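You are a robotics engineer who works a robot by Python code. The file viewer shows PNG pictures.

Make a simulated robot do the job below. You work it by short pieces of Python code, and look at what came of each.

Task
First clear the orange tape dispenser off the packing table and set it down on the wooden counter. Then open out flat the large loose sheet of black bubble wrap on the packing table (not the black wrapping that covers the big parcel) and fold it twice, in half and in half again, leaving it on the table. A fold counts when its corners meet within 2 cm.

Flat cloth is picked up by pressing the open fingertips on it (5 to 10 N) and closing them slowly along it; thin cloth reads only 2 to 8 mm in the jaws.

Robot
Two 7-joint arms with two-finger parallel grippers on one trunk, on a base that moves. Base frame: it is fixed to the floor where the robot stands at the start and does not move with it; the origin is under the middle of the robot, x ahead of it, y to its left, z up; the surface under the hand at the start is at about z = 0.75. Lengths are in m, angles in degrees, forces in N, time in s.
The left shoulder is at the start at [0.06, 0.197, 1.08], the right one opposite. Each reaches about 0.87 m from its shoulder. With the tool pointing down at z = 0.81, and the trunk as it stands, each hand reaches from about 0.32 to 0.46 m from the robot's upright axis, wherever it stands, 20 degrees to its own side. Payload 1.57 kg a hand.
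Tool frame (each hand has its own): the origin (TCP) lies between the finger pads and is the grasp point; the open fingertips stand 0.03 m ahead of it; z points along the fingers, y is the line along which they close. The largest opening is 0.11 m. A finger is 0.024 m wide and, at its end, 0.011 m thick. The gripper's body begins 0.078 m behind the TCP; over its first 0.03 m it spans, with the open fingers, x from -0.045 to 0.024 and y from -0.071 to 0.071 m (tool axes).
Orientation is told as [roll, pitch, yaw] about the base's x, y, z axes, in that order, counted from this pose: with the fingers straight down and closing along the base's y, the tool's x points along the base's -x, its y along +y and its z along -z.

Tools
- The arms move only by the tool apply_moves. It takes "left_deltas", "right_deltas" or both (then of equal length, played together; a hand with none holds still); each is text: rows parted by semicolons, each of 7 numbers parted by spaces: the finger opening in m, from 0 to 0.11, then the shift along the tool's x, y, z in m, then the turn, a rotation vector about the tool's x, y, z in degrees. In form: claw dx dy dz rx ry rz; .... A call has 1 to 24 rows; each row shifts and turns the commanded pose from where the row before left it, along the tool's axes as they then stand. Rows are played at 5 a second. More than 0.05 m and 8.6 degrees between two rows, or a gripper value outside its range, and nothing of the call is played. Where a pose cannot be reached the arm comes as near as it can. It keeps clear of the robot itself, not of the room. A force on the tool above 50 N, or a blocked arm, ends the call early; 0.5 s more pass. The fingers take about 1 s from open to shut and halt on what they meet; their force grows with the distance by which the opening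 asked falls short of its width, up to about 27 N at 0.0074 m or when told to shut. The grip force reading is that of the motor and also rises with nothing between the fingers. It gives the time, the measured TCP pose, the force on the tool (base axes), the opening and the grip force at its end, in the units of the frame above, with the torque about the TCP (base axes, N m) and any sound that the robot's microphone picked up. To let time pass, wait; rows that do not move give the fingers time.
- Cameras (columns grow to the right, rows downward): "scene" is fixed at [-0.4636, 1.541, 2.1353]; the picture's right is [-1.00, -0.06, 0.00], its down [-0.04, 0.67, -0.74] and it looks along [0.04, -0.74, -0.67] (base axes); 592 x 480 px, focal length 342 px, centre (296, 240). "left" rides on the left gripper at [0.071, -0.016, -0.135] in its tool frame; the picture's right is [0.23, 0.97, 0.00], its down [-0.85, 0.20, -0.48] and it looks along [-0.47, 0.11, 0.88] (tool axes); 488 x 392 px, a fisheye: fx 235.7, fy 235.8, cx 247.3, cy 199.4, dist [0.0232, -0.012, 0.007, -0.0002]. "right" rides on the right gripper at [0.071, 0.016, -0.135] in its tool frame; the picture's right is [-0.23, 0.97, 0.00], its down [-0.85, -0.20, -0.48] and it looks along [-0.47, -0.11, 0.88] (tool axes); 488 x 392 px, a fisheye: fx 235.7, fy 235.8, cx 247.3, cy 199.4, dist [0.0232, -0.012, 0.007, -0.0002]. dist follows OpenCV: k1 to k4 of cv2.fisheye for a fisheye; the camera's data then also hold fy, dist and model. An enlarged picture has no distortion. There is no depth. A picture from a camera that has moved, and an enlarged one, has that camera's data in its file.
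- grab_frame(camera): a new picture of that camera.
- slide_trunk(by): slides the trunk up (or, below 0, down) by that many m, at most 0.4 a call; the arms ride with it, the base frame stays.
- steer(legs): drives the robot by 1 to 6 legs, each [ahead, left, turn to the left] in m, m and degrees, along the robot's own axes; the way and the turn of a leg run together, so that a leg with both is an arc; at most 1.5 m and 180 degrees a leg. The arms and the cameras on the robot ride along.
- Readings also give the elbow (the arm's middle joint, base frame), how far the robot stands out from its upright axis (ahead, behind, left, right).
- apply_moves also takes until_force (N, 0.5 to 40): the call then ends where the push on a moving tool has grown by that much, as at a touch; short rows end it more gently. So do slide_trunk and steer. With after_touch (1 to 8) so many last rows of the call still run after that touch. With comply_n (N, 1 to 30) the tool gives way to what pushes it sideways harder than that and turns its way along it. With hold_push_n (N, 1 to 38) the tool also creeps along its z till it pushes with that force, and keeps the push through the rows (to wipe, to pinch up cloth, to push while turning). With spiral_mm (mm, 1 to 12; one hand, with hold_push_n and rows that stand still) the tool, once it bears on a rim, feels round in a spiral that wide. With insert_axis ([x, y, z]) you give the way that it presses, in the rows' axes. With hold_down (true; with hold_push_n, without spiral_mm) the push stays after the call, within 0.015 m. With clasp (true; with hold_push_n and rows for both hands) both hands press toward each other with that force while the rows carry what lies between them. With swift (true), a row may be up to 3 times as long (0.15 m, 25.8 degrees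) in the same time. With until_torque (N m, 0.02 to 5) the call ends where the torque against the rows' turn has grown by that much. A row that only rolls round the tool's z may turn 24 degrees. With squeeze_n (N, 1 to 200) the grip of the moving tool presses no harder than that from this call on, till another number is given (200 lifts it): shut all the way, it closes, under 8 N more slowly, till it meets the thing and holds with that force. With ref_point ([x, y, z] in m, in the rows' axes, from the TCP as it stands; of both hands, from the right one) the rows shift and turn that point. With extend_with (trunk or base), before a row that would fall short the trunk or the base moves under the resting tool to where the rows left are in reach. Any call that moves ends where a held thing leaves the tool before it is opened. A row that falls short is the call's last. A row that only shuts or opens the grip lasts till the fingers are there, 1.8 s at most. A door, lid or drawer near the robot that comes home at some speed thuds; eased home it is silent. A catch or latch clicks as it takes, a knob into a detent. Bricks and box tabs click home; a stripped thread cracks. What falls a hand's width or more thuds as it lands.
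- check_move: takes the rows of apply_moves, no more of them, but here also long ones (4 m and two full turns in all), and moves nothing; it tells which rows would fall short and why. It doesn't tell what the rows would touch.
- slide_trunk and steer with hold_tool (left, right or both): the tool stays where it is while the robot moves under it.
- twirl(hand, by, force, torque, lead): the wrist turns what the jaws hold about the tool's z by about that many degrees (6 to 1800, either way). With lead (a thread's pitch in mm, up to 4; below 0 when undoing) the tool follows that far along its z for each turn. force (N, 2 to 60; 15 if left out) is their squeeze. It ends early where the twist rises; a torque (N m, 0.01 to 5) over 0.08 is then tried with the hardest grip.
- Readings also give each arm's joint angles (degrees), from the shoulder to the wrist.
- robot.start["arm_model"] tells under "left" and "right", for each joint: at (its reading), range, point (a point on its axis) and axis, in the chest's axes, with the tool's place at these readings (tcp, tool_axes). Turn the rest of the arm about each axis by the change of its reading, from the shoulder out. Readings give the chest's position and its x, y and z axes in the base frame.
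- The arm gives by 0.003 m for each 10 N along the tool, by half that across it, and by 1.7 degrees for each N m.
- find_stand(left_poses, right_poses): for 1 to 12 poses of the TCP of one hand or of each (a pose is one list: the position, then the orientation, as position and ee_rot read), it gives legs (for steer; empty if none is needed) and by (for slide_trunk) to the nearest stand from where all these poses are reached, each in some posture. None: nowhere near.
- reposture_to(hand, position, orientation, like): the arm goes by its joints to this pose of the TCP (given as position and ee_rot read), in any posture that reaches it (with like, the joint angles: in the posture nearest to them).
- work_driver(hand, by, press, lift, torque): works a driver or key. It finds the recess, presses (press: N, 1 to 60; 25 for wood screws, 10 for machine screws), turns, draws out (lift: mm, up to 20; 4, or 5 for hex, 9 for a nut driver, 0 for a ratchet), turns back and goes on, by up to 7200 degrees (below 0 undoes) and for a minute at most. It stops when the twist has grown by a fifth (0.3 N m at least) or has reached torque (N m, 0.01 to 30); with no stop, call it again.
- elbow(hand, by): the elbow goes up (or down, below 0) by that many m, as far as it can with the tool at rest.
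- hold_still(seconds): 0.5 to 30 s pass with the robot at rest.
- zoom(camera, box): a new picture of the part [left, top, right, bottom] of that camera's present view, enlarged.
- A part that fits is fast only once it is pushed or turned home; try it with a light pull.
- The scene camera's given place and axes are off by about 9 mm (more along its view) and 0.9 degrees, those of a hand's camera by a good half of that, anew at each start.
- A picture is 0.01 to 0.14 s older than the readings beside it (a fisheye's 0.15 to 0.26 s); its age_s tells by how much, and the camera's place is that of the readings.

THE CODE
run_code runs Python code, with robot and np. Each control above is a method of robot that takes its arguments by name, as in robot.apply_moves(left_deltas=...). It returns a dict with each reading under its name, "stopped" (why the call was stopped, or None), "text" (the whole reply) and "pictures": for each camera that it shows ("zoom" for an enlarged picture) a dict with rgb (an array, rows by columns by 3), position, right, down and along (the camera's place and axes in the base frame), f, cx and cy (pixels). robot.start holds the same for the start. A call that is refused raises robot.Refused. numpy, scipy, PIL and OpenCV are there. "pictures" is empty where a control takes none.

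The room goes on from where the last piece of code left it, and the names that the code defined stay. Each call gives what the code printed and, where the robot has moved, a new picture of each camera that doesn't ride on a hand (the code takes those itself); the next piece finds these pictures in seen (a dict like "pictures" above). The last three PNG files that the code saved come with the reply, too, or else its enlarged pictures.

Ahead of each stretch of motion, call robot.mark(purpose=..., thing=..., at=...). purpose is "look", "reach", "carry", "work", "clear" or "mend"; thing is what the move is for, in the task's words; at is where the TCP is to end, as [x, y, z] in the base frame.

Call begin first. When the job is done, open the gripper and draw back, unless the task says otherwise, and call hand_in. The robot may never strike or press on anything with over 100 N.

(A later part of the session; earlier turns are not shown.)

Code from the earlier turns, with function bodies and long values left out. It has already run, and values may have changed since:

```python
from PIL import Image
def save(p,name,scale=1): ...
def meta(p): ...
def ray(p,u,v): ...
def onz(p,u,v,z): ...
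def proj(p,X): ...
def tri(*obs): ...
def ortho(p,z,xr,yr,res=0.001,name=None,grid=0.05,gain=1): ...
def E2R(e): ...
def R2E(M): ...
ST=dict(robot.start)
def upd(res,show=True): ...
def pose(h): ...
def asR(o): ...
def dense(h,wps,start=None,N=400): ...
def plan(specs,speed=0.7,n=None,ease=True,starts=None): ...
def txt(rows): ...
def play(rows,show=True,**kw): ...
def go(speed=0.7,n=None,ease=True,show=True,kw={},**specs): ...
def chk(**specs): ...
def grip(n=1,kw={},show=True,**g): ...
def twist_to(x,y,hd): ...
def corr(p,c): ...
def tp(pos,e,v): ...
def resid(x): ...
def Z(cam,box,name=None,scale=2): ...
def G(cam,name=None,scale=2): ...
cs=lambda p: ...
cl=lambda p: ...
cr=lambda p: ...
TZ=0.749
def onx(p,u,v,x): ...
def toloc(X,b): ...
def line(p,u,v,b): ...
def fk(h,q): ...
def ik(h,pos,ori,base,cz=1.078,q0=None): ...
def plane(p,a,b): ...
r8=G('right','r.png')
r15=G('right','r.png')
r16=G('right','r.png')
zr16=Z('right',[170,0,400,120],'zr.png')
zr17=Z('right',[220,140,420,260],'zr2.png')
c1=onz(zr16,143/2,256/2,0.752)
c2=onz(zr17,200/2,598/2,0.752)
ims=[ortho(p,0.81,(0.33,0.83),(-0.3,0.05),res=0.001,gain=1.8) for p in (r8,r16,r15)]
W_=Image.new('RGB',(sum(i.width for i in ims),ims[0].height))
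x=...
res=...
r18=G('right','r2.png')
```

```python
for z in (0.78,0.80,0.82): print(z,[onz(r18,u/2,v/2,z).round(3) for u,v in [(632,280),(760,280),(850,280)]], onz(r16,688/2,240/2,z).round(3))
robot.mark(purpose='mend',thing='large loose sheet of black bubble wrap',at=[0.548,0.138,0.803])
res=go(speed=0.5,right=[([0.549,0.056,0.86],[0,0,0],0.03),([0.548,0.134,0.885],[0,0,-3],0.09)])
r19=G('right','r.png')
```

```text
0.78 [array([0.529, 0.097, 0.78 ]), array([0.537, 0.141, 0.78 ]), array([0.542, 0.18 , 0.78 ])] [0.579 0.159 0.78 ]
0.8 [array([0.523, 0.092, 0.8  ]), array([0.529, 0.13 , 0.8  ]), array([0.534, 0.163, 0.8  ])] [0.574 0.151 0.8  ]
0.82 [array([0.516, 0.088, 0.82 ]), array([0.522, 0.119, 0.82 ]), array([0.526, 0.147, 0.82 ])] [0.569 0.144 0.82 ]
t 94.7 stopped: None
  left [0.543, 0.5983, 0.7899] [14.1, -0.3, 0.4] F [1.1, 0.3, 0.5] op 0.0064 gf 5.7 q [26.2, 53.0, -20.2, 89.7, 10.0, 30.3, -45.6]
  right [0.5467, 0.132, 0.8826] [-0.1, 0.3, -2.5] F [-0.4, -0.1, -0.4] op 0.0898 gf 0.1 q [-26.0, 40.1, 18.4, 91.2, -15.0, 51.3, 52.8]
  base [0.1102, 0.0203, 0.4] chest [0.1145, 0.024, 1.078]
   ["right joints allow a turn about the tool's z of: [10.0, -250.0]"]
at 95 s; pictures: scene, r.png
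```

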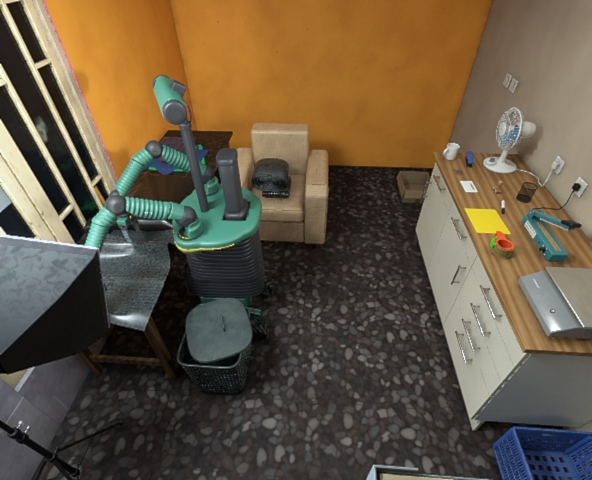

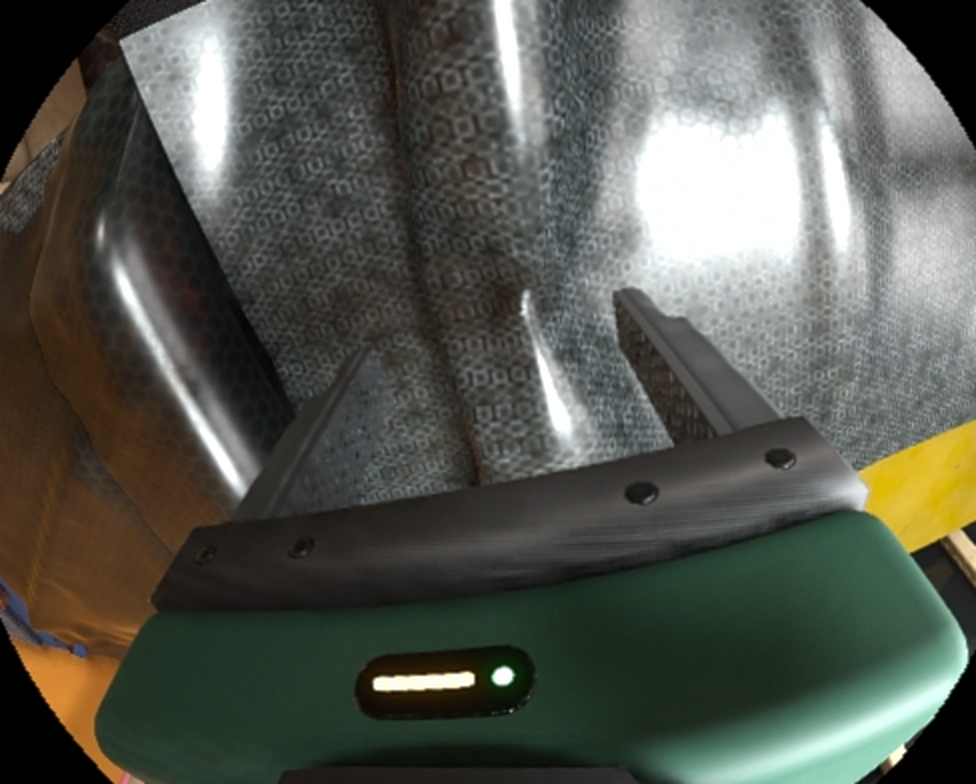

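```python
res=go(speed=0.45,right=[([0.548,0.128,0.797],[0,0,-2],0.088)])
if not res['stopped']: res=play({'right':np.array([[g,0,0,0,0,0,0] for g in np.linspace(0.088,0,7)[1:]])})
if not res['stopped'] and ST['right_opening']>0.004:
    robot.mark(purpose='work',thing='large loose sheet of black bubble wrap',at=[0.548,-0.02,0.88])
    WR=[([0.548,0.125,0.92],[0,0,-1],0.0),([0.548,0.04,1.04],[-8,0,0],0.0),([0.548,-0.13,1.05],[-22,0,0],0.0)]
    WL=[([0.543,0.555,0.80],[10,0,0],0.0),([0.543,0.40,0.81],[4,0,0],0.0),([0.543,0.225,0.815],[0,0,0],0.0)]
    res=go(speed=0.6,left=WL,right=WR)
    if not res['stopped']:
        WR=[([0.548,-0.125,0.99],[-22,0,0],0.0),([0.548,-0.04,0.895],[-12,0,0],0.0)]
        WL=[([0.543,0.27,0.81],[0,0,0],0.0),([0.543,0.395,0.80],[0,0,0],0.0)]
        res=go(speed=0.45,left=WL,right=WR)
r20=G('right','r.png')
zs=Z('scene',[70,180,210,320],'zs.png')
```

```text
t 96.0 stopped: None
  left [0.5431, 0.5984, 0.7897] [14.1, -0.3, 0.4] F [-0.7, -0.3, -0.2] op 0.0064 gf 5.2 q [26.2, 53.0, -20.2, 89.7, 10.0, 30.3, -45.6]
  right [0.5488, 0.1288, 0.7976] [0.1, 0.1, -2.1] F [-0.5, 0.3, 0.2] op 0.0877 gf 0.1 q [-27.6, 49.3, 15.3, 92.4, -17.5, 40.5, 53.6]
  base [0.1102, 0.0203, 0.4] chest [0.1148, 0.0241, 1.078]
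   ["right joints allow a turn about the tool's z of: [0.0, -260.0]"]
t 99.6 stopped: None
  left [0.5441, 0.5966, 0.7908] [13.6, -0.3, 0.3] F [0.0, -5.1, -0.6] op 0.0069 gf 5.8 q [26.4, 52.9, -19.9, 89.7, 10.1, 30.6, -45.8]
  right [0.5481, 0.1314, 0.7972] [0.5, 0.0, -2.3] F [0.3, 6.1, 0.1] op 0.0083 gf 23.1 q [-27.7, 49.2, 15.3, 92.4, -17.3, 40.3, 53.8]
  base [0.1102, 0.0203, 0.4] chest [0.1146, 0.0241, 1.078]
   ["right joints allow a turn about the tool's z of: [0.0, -260.0]"]
t 103.8 stopped: None
  left [0.5427, 0.2265, 0.8123] [0.6, 0.1, 0.1] F [-0.4, -0.2, 0.2] op 0.0066 gf 5.7 q [-12.9, 34.6, -15.2, 120.0, 17.6, 27.5, -15.7]
  right [0.5477, -0.133, 1.0531] [-22.2, 0.1, 0.1] F [-0.7, 0.3, -0.5] op 0.0083 gf 22.3 q [-9.5, 12.2, 11.4, 102.5, -23.8, 75.3, 29.3]
  base [0.1102, 0.0203, 0.4] chest [0.1153, 0.0225, 1.0774]
   ["left joints allow a turn about the tool's z of: [230.0, -90.0]", "right joints allow a turn about the tool's z of: [140.0, -210.0]"]
t 106.4 stopped: None
  left [0.5427, 0.3971, 0.7966] [-0.1, 0.1, 0.1] F [-0.6, -1.0, -0.9] op 0.0066 gf 5.0 q [15.0, 40.4, -12.3, 110.7, 16.0, 30.5, -38.6]
  right [0.5497, -0.037, 0.8936] [-12.4, -0.3, 0.0] F [0.2, 0.4, -0.9] op 0.0083 gf 23.2 q [-13.9, 29.6, 15.3, 108.3, -24.0, 51.2, 44.6]
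  base [0.1102, 0.0203, 0.4] chest [0.1139, 0.025, 1.0792]
   ["left joints allow a turn about the tool's z of: [200.0, -250.0]", "right joints allow a turn about the tool's z of: [80.0, -250.0]"]
at 107 s; pictures: scene, r.png, zs.png
```

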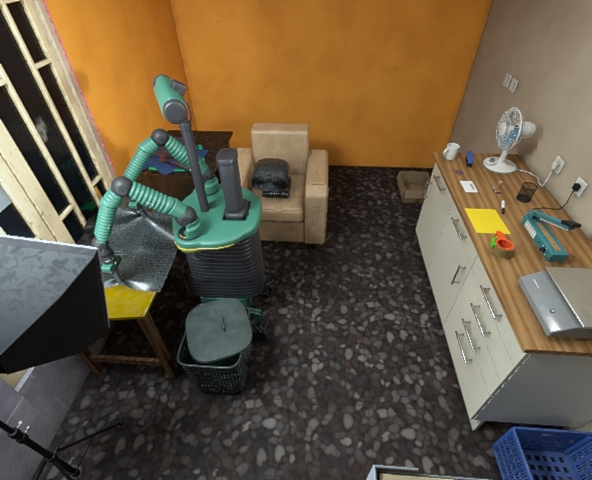

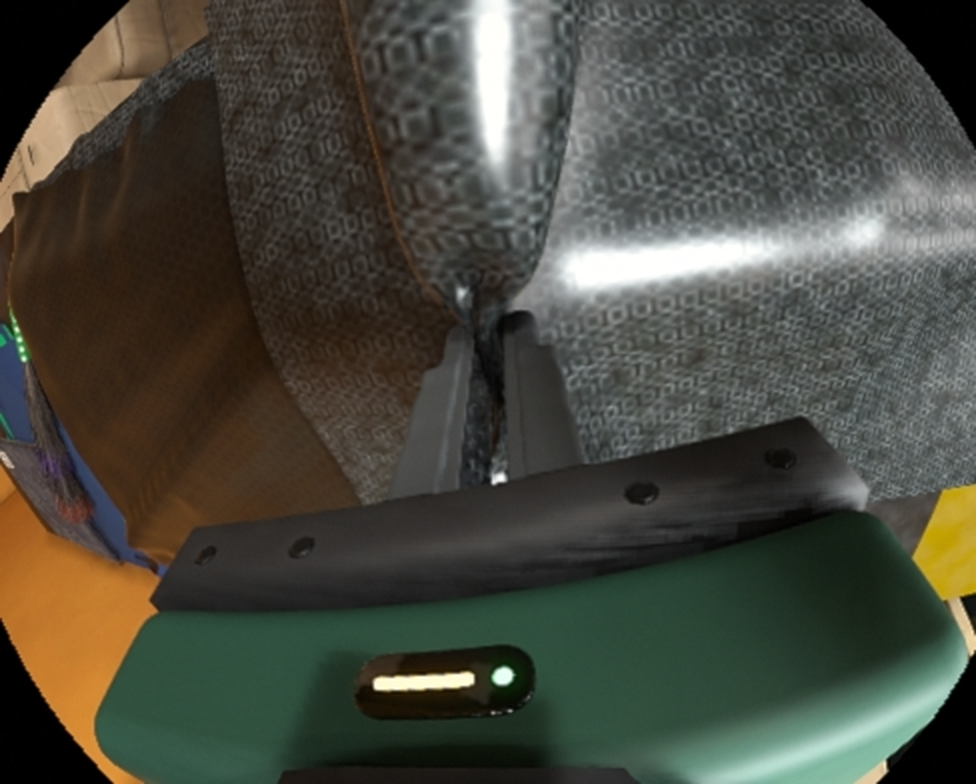

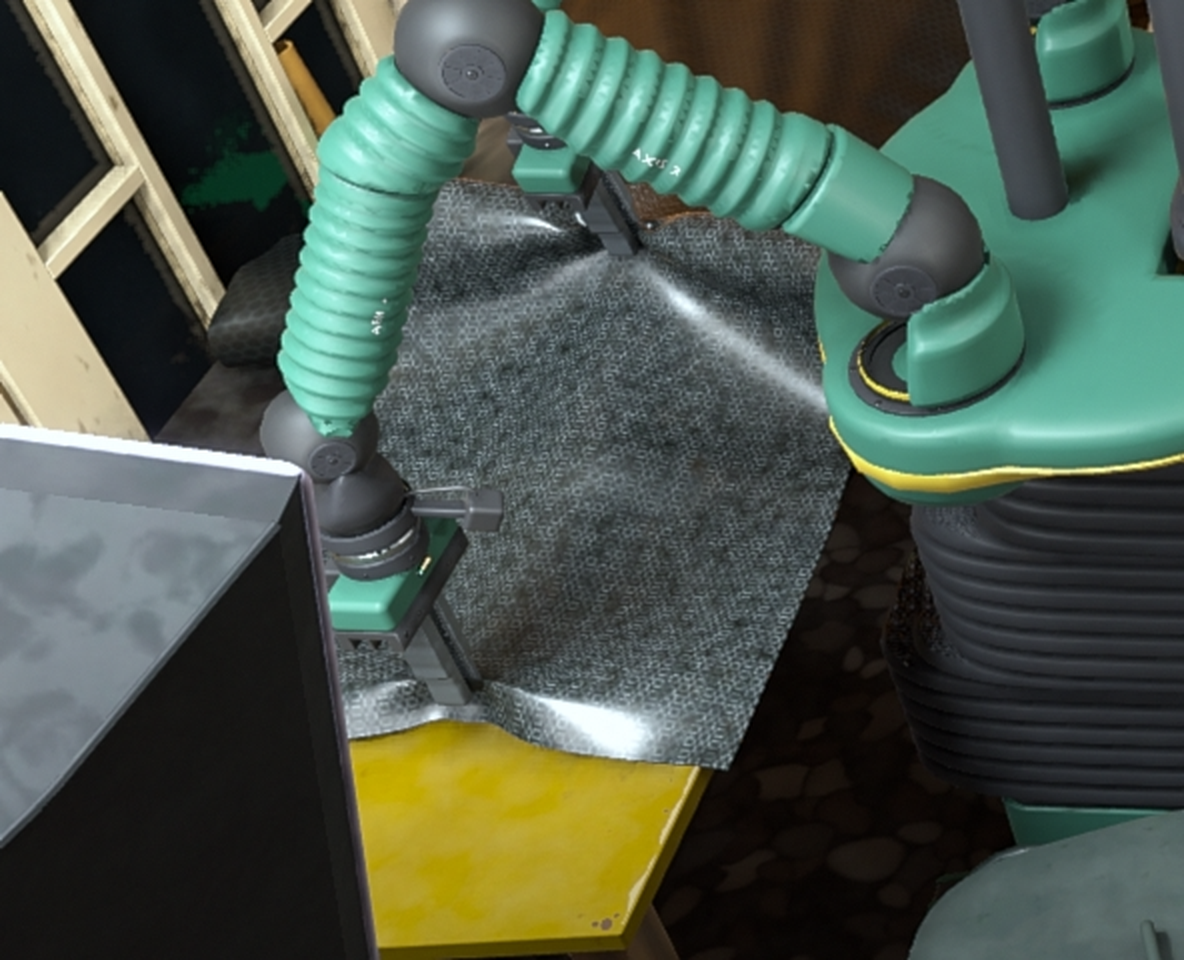

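```python
print([onz(r20,u/2,v/2,0.826).round(3) for u,v in [(215,60),(245,280),(355,495)]])
robot.mark(purpose='work',thing='large loose sheet of black bubble wrap',at=[0.541,0.548,0.788])
grip(right=0.06,show=False)
WL=[([0.542,0.46,0.795],[0,0,0],0.0),([0.541,0.548,0.788],[0,0,0],0.0)]
WR=[([0.549,-0.03,0.975],[-8,0,0],0.08),([0.55,-0.06,1.07],[0,0,0],0.08)]
res=go(speed=0.5,left=WL,right=WR)
r21=G('right','r.png'); l21=G('left','l.png')
zs=Z('scene',[70,190,210,330],'zs.png')
```

```text
[array([ 0.389, -0.156,  0.826]), array([ 0.506, -0.183,  0.826]), array([ 0.656, -0.174,  0.826])]
t 109.8 stopped: None
  left [0.5431, 0.5484, 0.7895] [-0.2, 0.1, 0.1] F [-0.3, 0.3, 0.9] op 0.0066 gf 5.1 q [33.2, 52.0, -11.5, 88.1, 13.9, 41.4, -51.2]
  right [0.5497, -0.063, 1.0691] [0.3, 0.1, 0.2] F [0.1, -0.1, 0.4] op 0.0798 gf 0.0 q [0.3, 9.7, 18.2, 99.5, -2.8, 71.2, 18.8]
  base [0.1102, 0.0203, 0.4] chest [0.1152, 0.0231, 1.0788]
   ["left joints allow a turn about the tool's z of: [170.0, -250.0]", "right joints allow a turn about the tool's z of: [150.0, -240.0]"]
at 111 s; pictures: scene, r.png, l.png, zs.png
```

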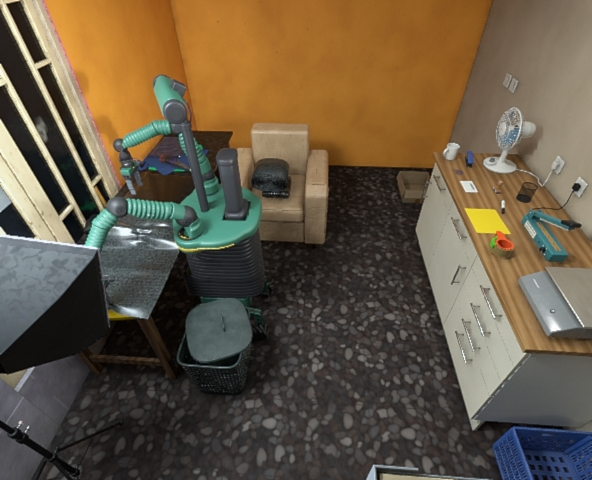

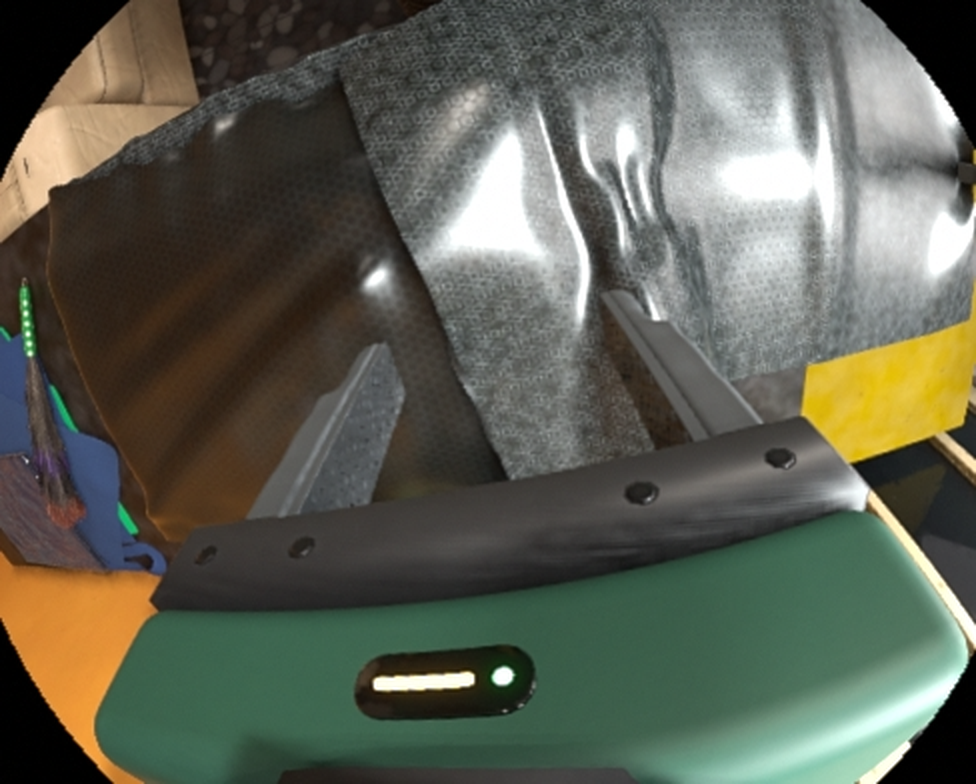

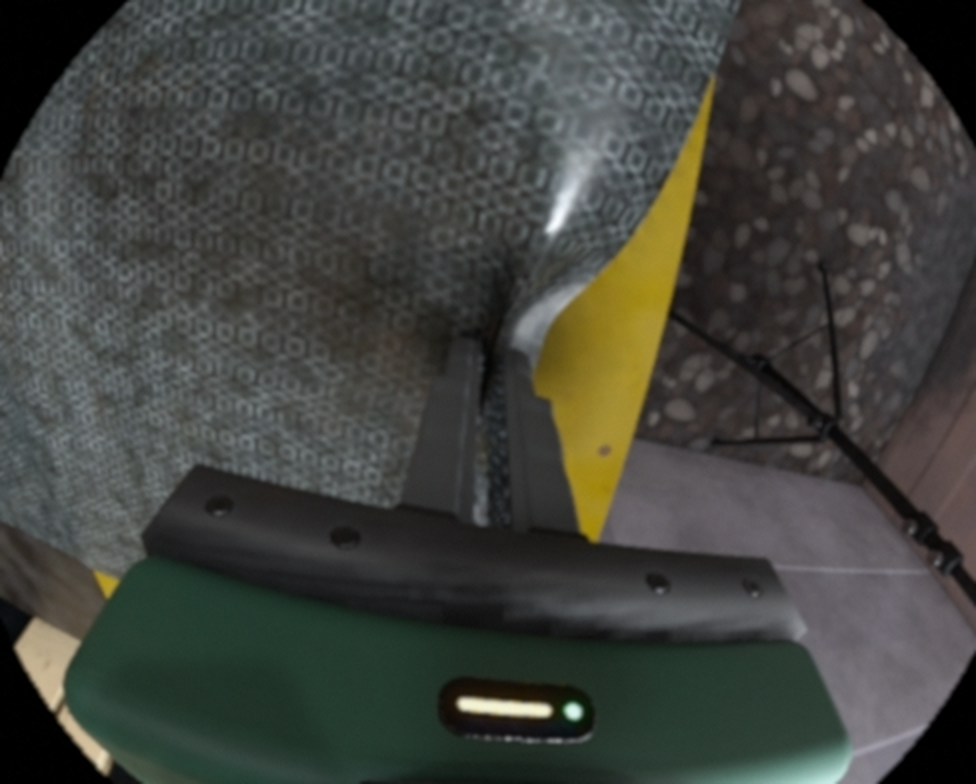

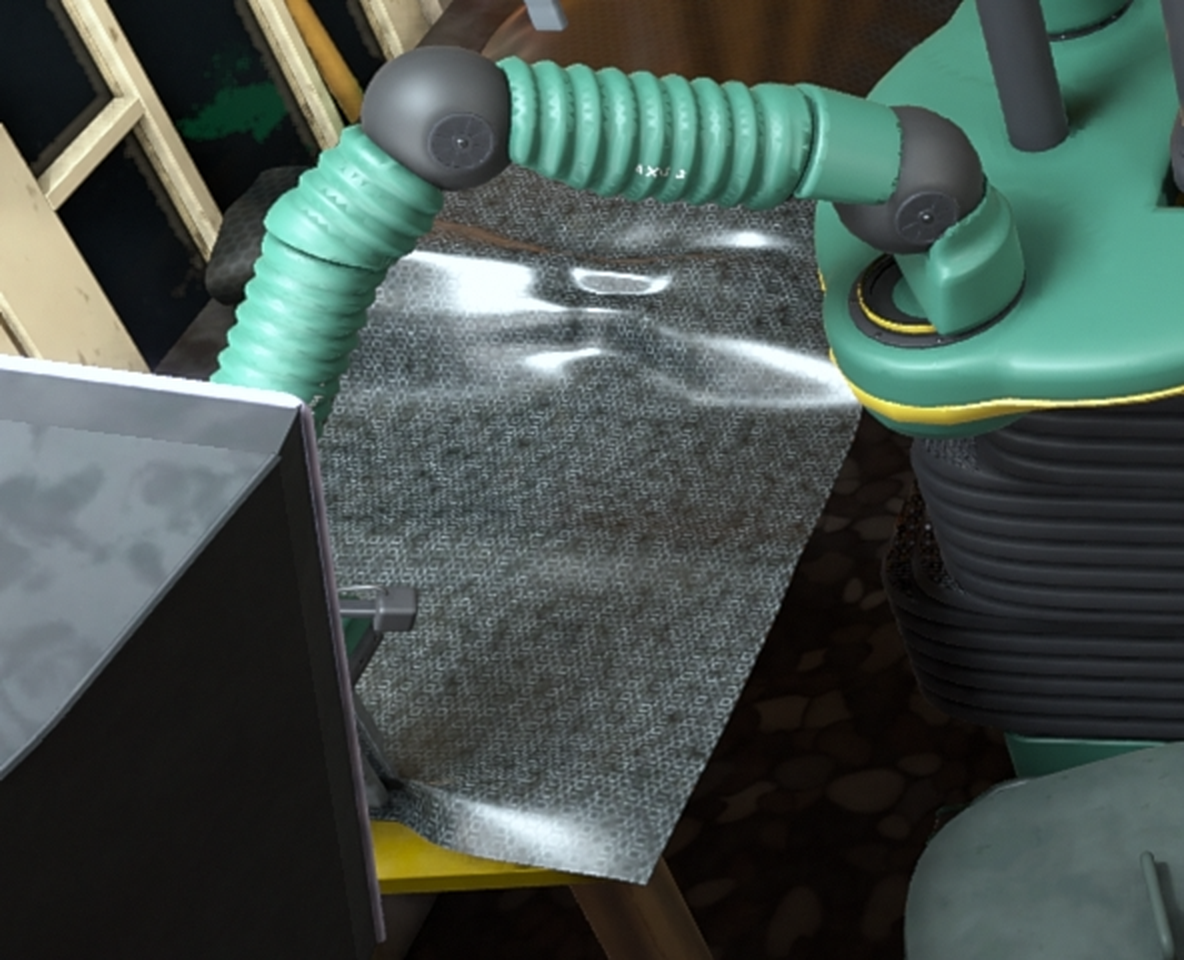

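```python
zr21=Z('right',[140,0,400,200],'zr.png')
zs4=Z('scene',[110,205,190,265],'zs.png')
print('right edge',[onz(r21,u/2,v/2,0.826).round(3) for u,v in [(345,90),(410,255),(505,475)]], onz(r21,338/2,62/2,0.80).round(3))
print('left corner',onz(zs,647/2,884/2,0.75))
ortho(r21,0.752,(0.25,0.9),(-0.3,0.7),name='o1.png')
```

```text
right edge [array([ 0.396, -0.145,  0.826]), array([ 0.541, -0.131,  0.826]), array([ 0.774, -0.105,  0.826])] [ 0.364 -0.151  0.8  ]
left corner [0.31801487 0.6125377  0.75      ]
at 113 s; pictures: zr.png, zs.png, o1.png
```

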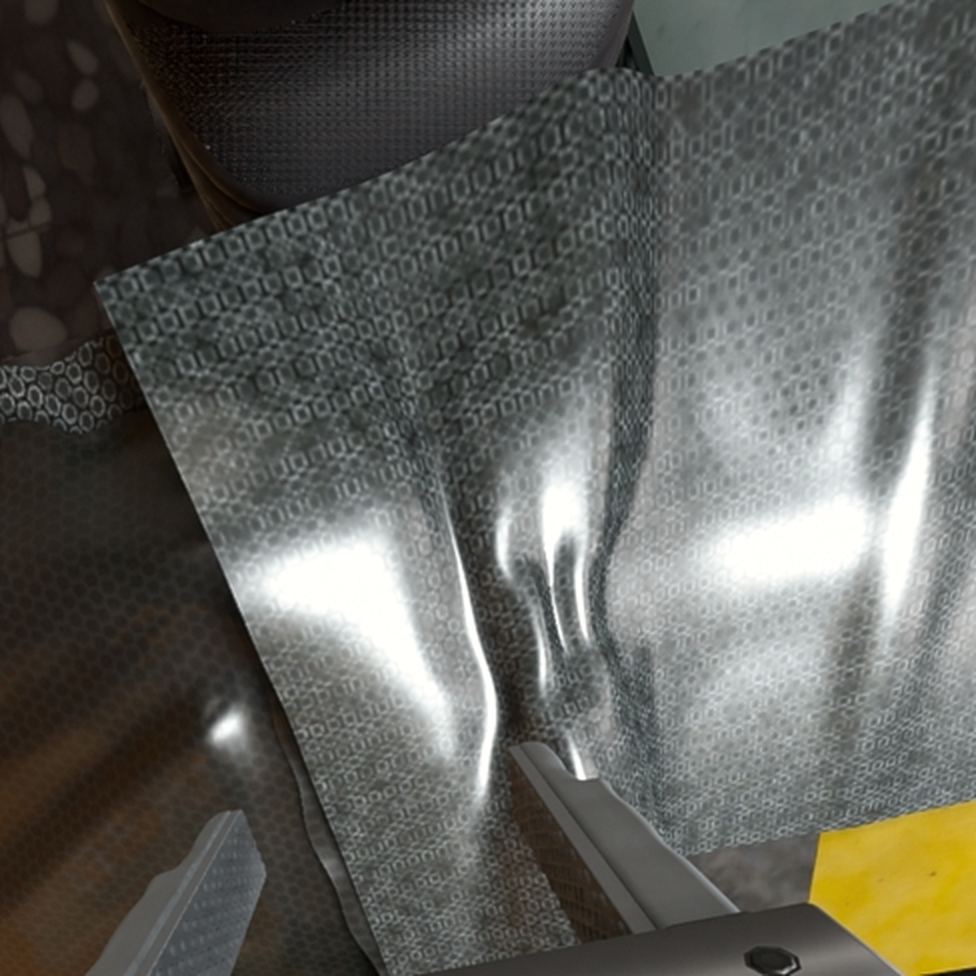

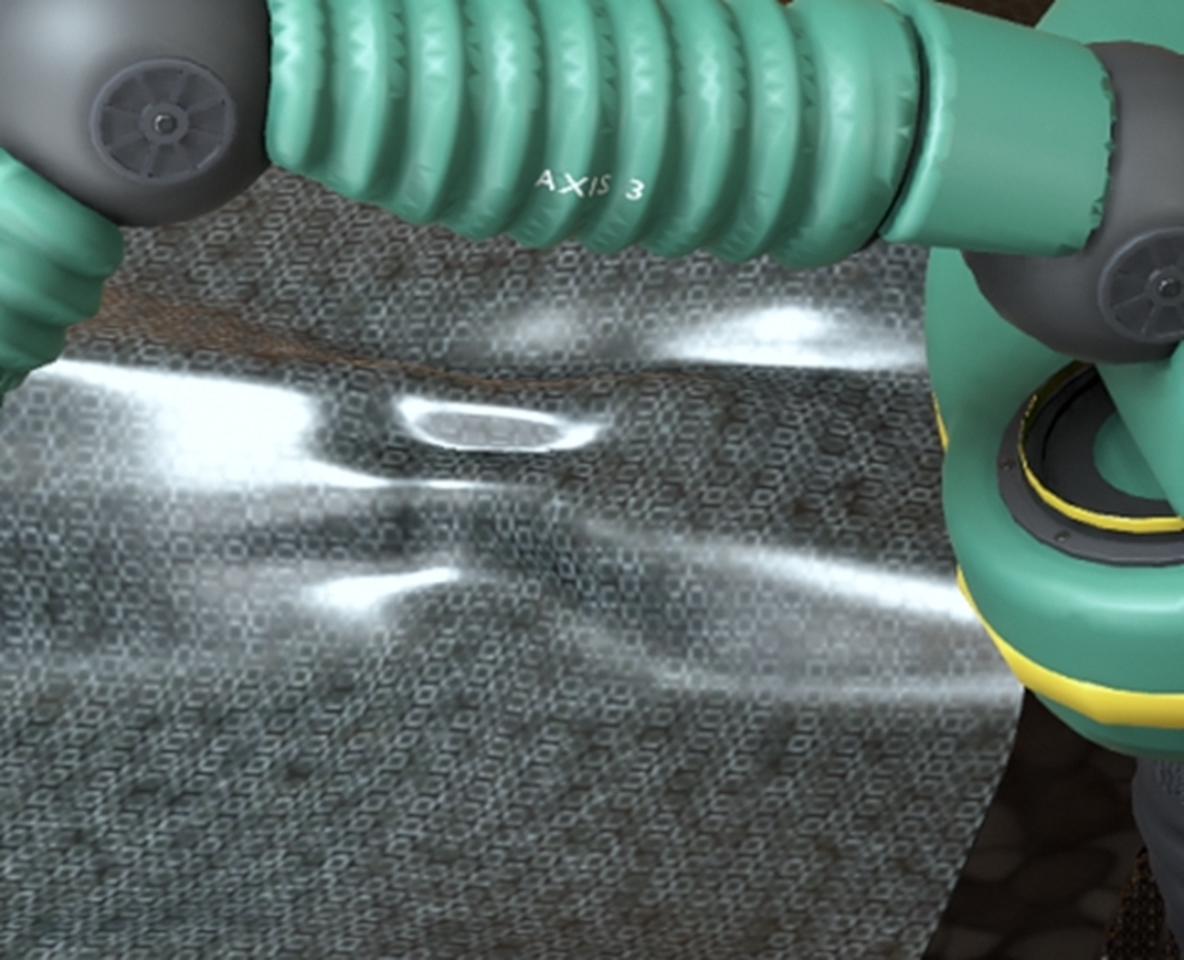

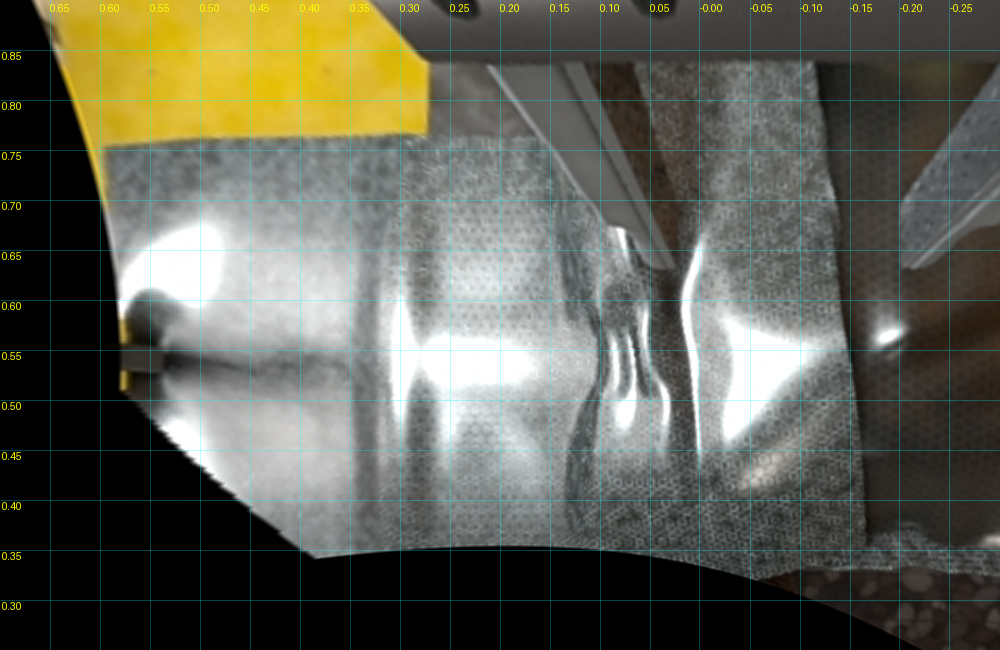

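```python
robot.mark(purpose='clear',thing='large loose sheet of black bubble wrap',at=[0.543,0.572,0.835])
res=go(n=7,left=[([0.543,0.568,0.792],[0,0,0],0.05),([0.543,0.574,0.835],[0,0,0],0.066)])
import time; time.sleep(0.8)
l22=G('left','l.png'); 
zr22=Z('right',[330,30,488,230],'zr.png')
zs=Z('scene',[70,190,210,330],'zs.png')
```

```text
t 115.0 stopped: None
  left [0.5421, 0.5733, 0.8346] [0.1, -0.5, -0.4] F [0.6, 0.0, -0.1] op 0.0661 gf 0.0 q [35.4, 48.8, -12.1, 83.8, 12.5, 48.3, -52.5]
  right [0.5499, -0.0624, 1.0696] [0.2, 0.1, 0.2] F [-0.8, 0.4, 0.5] op 0.0798 gf 0.1 q [0.2, 9.7, 18.3, 99.5, -2.9, 71.2, 18.9]
  base [0.1102, 0.0203, 0.4] chest [0.1151, 0.0231, 1.0788]
   ["left joints allow a turn about the tool's z of: [160.0, -250.0]"]
at 115 s; pictures: scene, l.png, zr.png, zs.png
```

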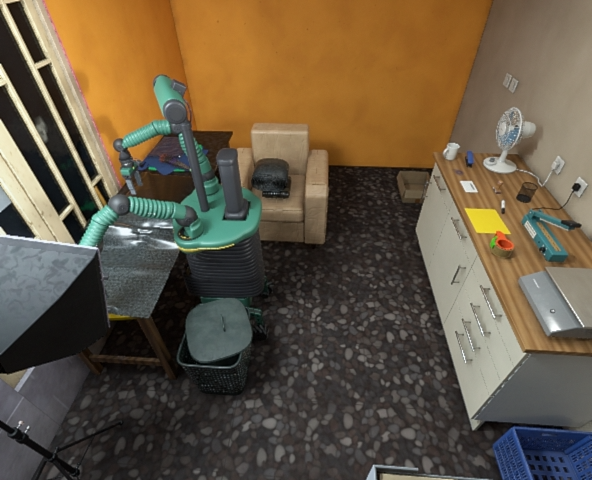

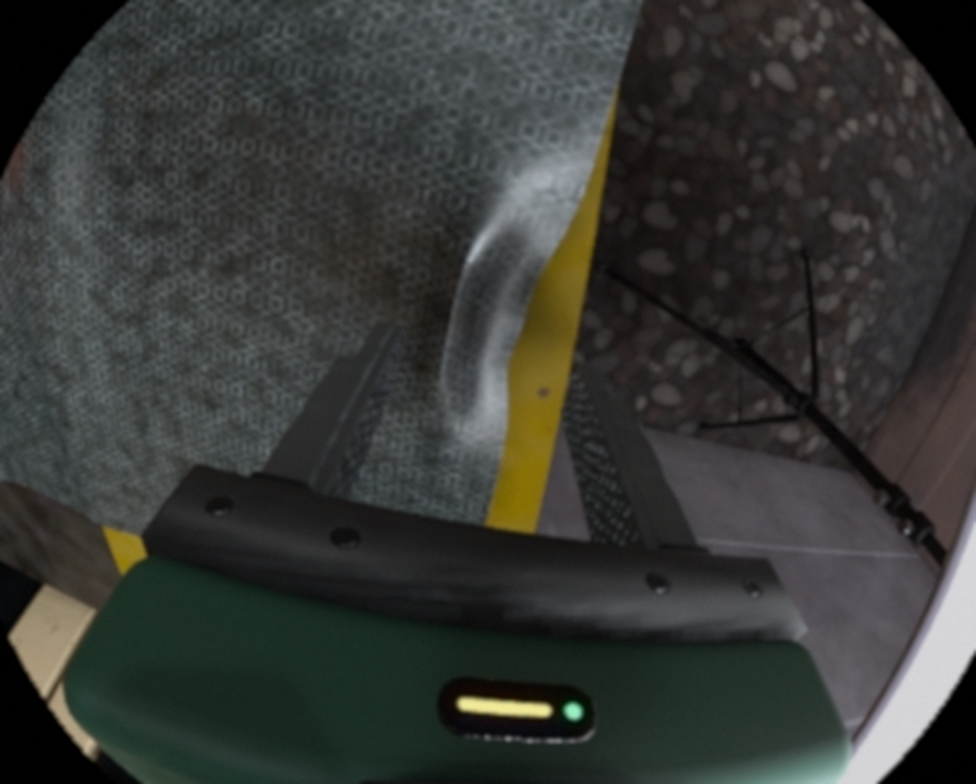

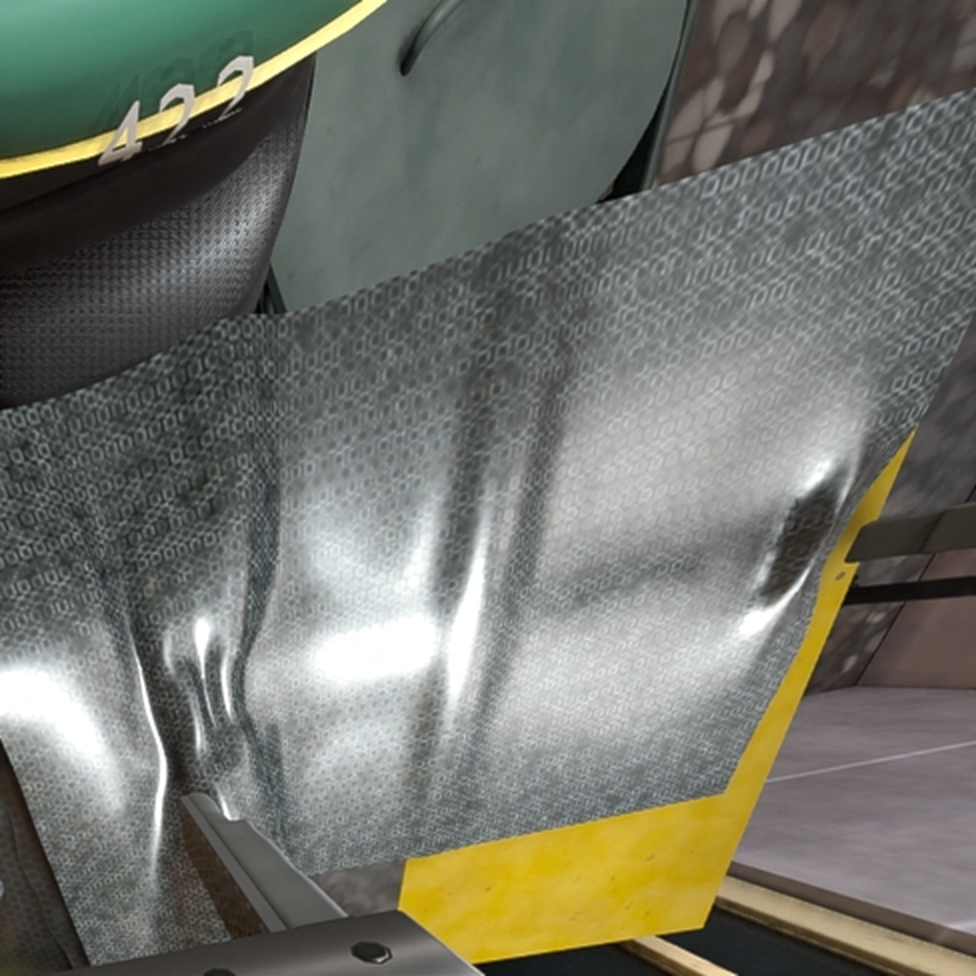

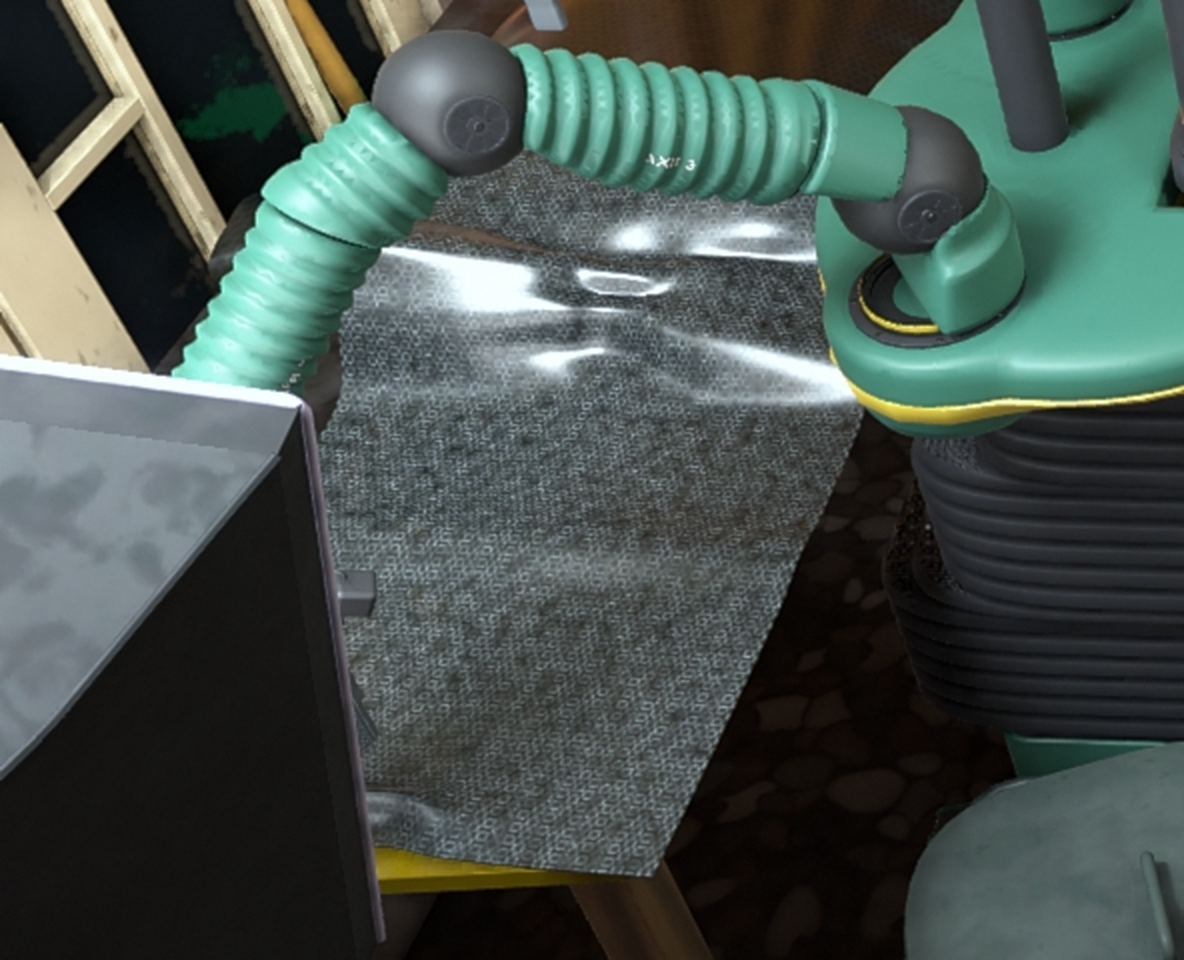

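```python
print('edge',[onz(l22,u/2,v/2,0.753).round(4) for u,v in [(640,5),(590,175),(555,250),(525,310),(510,370),(503,450),(488,525)]])
print('hump',[onz(l22,u/2,v/2,0.76).round(4) for u,v in [(447,350),(470,350)]])
print('corners',onz(zs,655/2,876/2,0.75),onz(zr22,728/2,791/2,0.752))
print('yellow check',onz(zr22,402/2,905/2,TZ),onz(zr22,706/2,928/2,TZ),onz(r21,805/2,400/2,TZ))
```

```text
edge [array([0.3752, 0.6047, 0.753 ]), array([0.4597, 0.6021, 0.753 ]), array([0.497 , 0.5956, 0.753 ]), array([0.5283, 0.5892, 0.753 ]), array([0.5604, 0.5896, 0.753 ]), array([0.6085, 0.5972, 0.753 ]), array([0.6661, 0.6011, 0.753 ])]
hump [array([0.5535, 0.5569, 0.76  ]), array([0.5512, 0.5676, 0.76  ])]
corners [0.31485205 0.60566123 0.75      ] [0.76263573 0.6022129  0.752     ]
yellow check [0.83653125 0.28139726 0.749     ] [0.96186401 0.66641412 0.749     ] [0.81944888 0.27929977 0.749     ]
at 115 s; pictures: none, as the robot has not moved
```

```python
robot.mark(purpose='reach',thing='large loose sheet of black bubble wrap',at=[0.539,0.557,0.782])
res=go(speed=0.5,left=[([0.539,0.557,0.797],[0,0,0],0.05)],show=False)
res=go(n=5,ease=False,kw=dict(until_force=4),left=[([0.539,0.557,0.775],[0,0,0],0.05)])
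l23=G('left','l.png')
if 0.778<ST['left_position'][2]<0.79:
    res=play({'left':np.array([[g,0,0,0,0,0,0] for g in np.r_[0.05,np.linspace(0.05,0.012,6),0]])},hold_push_n=7)
l24=G('left','l2.png')
```

```text
t 117.2 stopped: stopped in row 5 (left hand): the force on the tool changed by as much as was asked; the commanded pose now lies on the row's line, as far along as the tool got
  left [0.5383, 0.5576, 0.7841] [-0.2, 0.2, 0.0] F [0.5, 0.9, 0.6] op 0.0502 gf 0.1 q [33.6, 53.2, -12.7, 86.4, 15.2, 42.2, -53.0]
  right [0.5498, -0.0624, 1.0696] [0.2, 0.1, 0.2] F [0.3, 0.5, 0.2] op 0.0798 gf 0.0 q [0.2, 9.7, 18.3, 99.3, -2.9, 71.4, 19.0]
  base [0.1102, 0.0203, 0.4] chest [0.1137, 0.0237, 1.0772]
   ["left joints allow a turn about the tool's z of: [170.0, -250.0]", "stopped in row 5 (left hand): the force on the tool changed by as much as was asked; the commanded pose now lies on the row's line, as far along as the tool got"]
t 119.9 stopped: None
  left [0.5386, 0.558, 0.7838] [0.1, -0.2, 0.0] F [-0.9, -0.3, 6.6] op 0.0054 gf 27.7 q [33.8, 53.2, -12.5, 86.6, 15.3, 41.5, -53.2]
  right [0.5487, -0.0631, 1.0693] [0.3, 0.1, 0.2] F [-0.1, -0.2, -0.3] op 0.0798 gf 0.0 q [0.1, 9.8, 18.3, 99.3, -2.9, 71.4, 19.0]
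  base [0.1102, 0.0203, 0.4] chest [0.1135, 0.0228, 1.0771]
   ["left joints allow a turn about the tool's z of: [170.0, -250.0]"]
at 120 s; pictures: scene, l.png, l2.png
```

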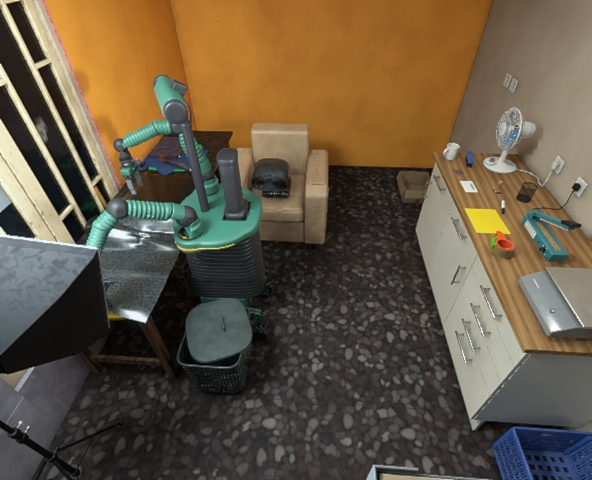

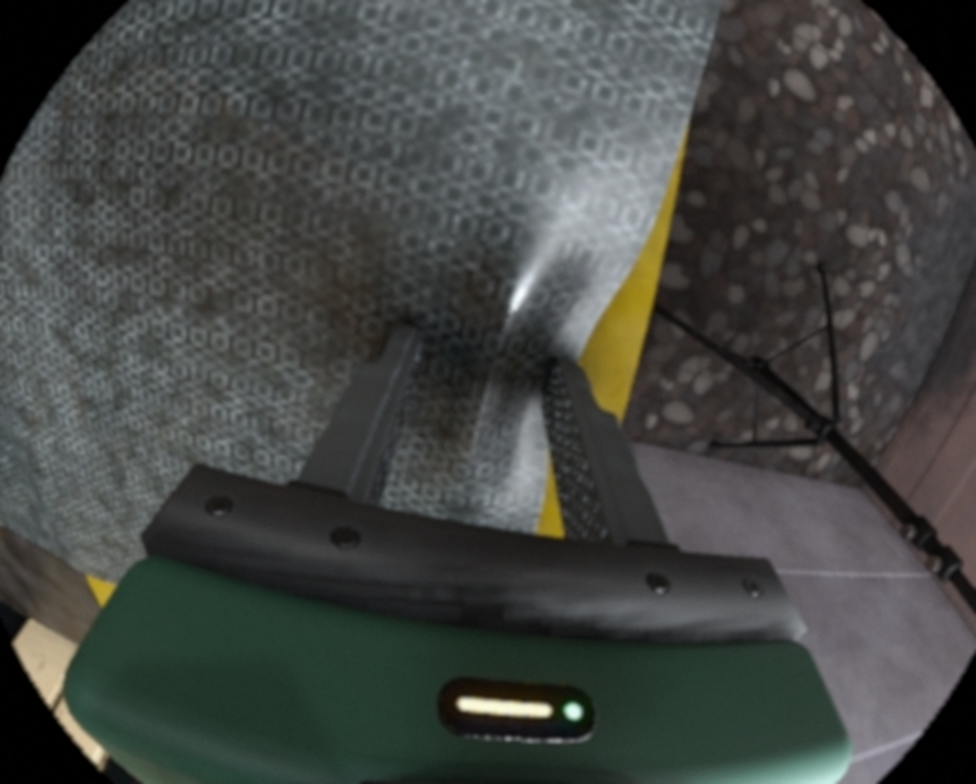

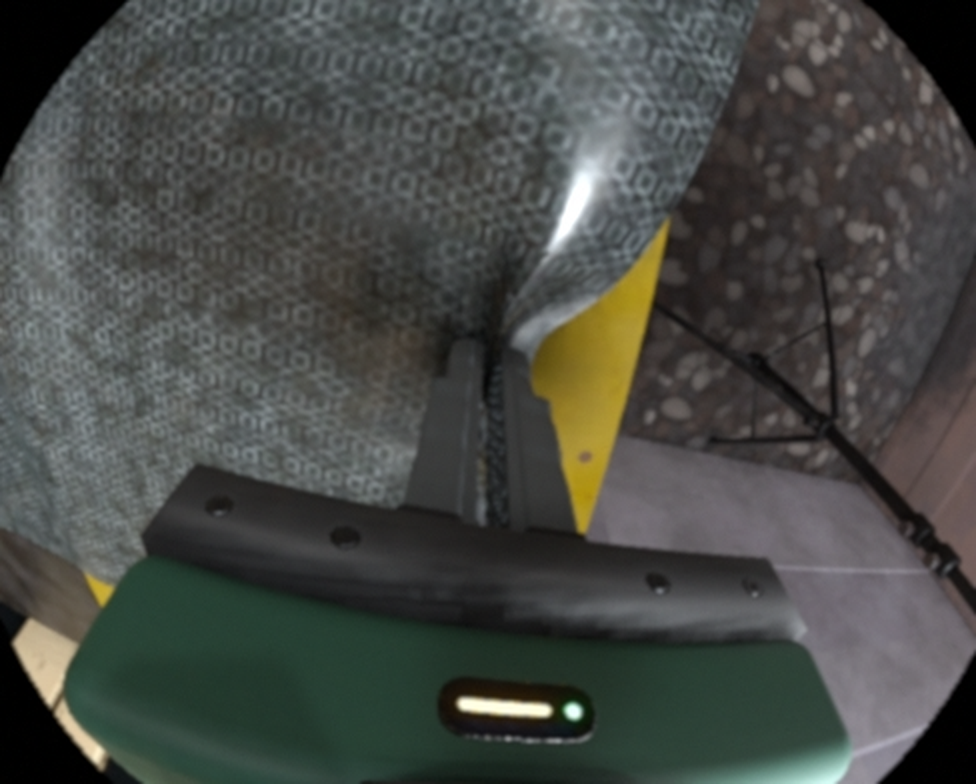

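```python
robot.mark(purpose='work',thing='large loose sheet of black bubble wrap',at=[0.538,0.12,0.81])
WL=[([0.538,0.61,0.795],[12,0,0],0.0),([0.538,0.665,0.81],[22,0,0],0.0),([0.538,0.655,0.92],[22,0,0],0.0),([0.538,0.615,1.02],[24,0,0],0.0)]
chk(left=WL)
res=go(speed=0.4,left=WL)
time.sleep(0.5)
r25=G('right','r.png'); l25=G('left','l.png')
zs=Z('scene',[70,190,210,330],'zs.png')
```

```text
every row is in reach
t 124.3 stopped: None
  left [0.5387, 0.6149, 1.0155] [23.7, 0.1, 0.4] F [0.3, -0.2, 0.8] op 0.0054 gf 26.6 q [15.5, 30.8, -32.5, 87.2, -2.0, 49.7, -40.9]
  right [0.549, -0.0627, 1.0693] [0.2, 0.1, 0.2] F [-0.2, 0.7, 0.5] op 0.0798 gf 0.0 q [0.2, 9.7, 18.3, 99.3, -2.9, 71.4, 19.0]
  base [0.1102, 0.0203, 0.4] chest [0.114, 0.0233, 1.077]
   ["left joints allow a turn about the tool's z of: [150.0, -250.0]"]
at 125 s; pictures: scene, r.png, l.png, zs.png
```

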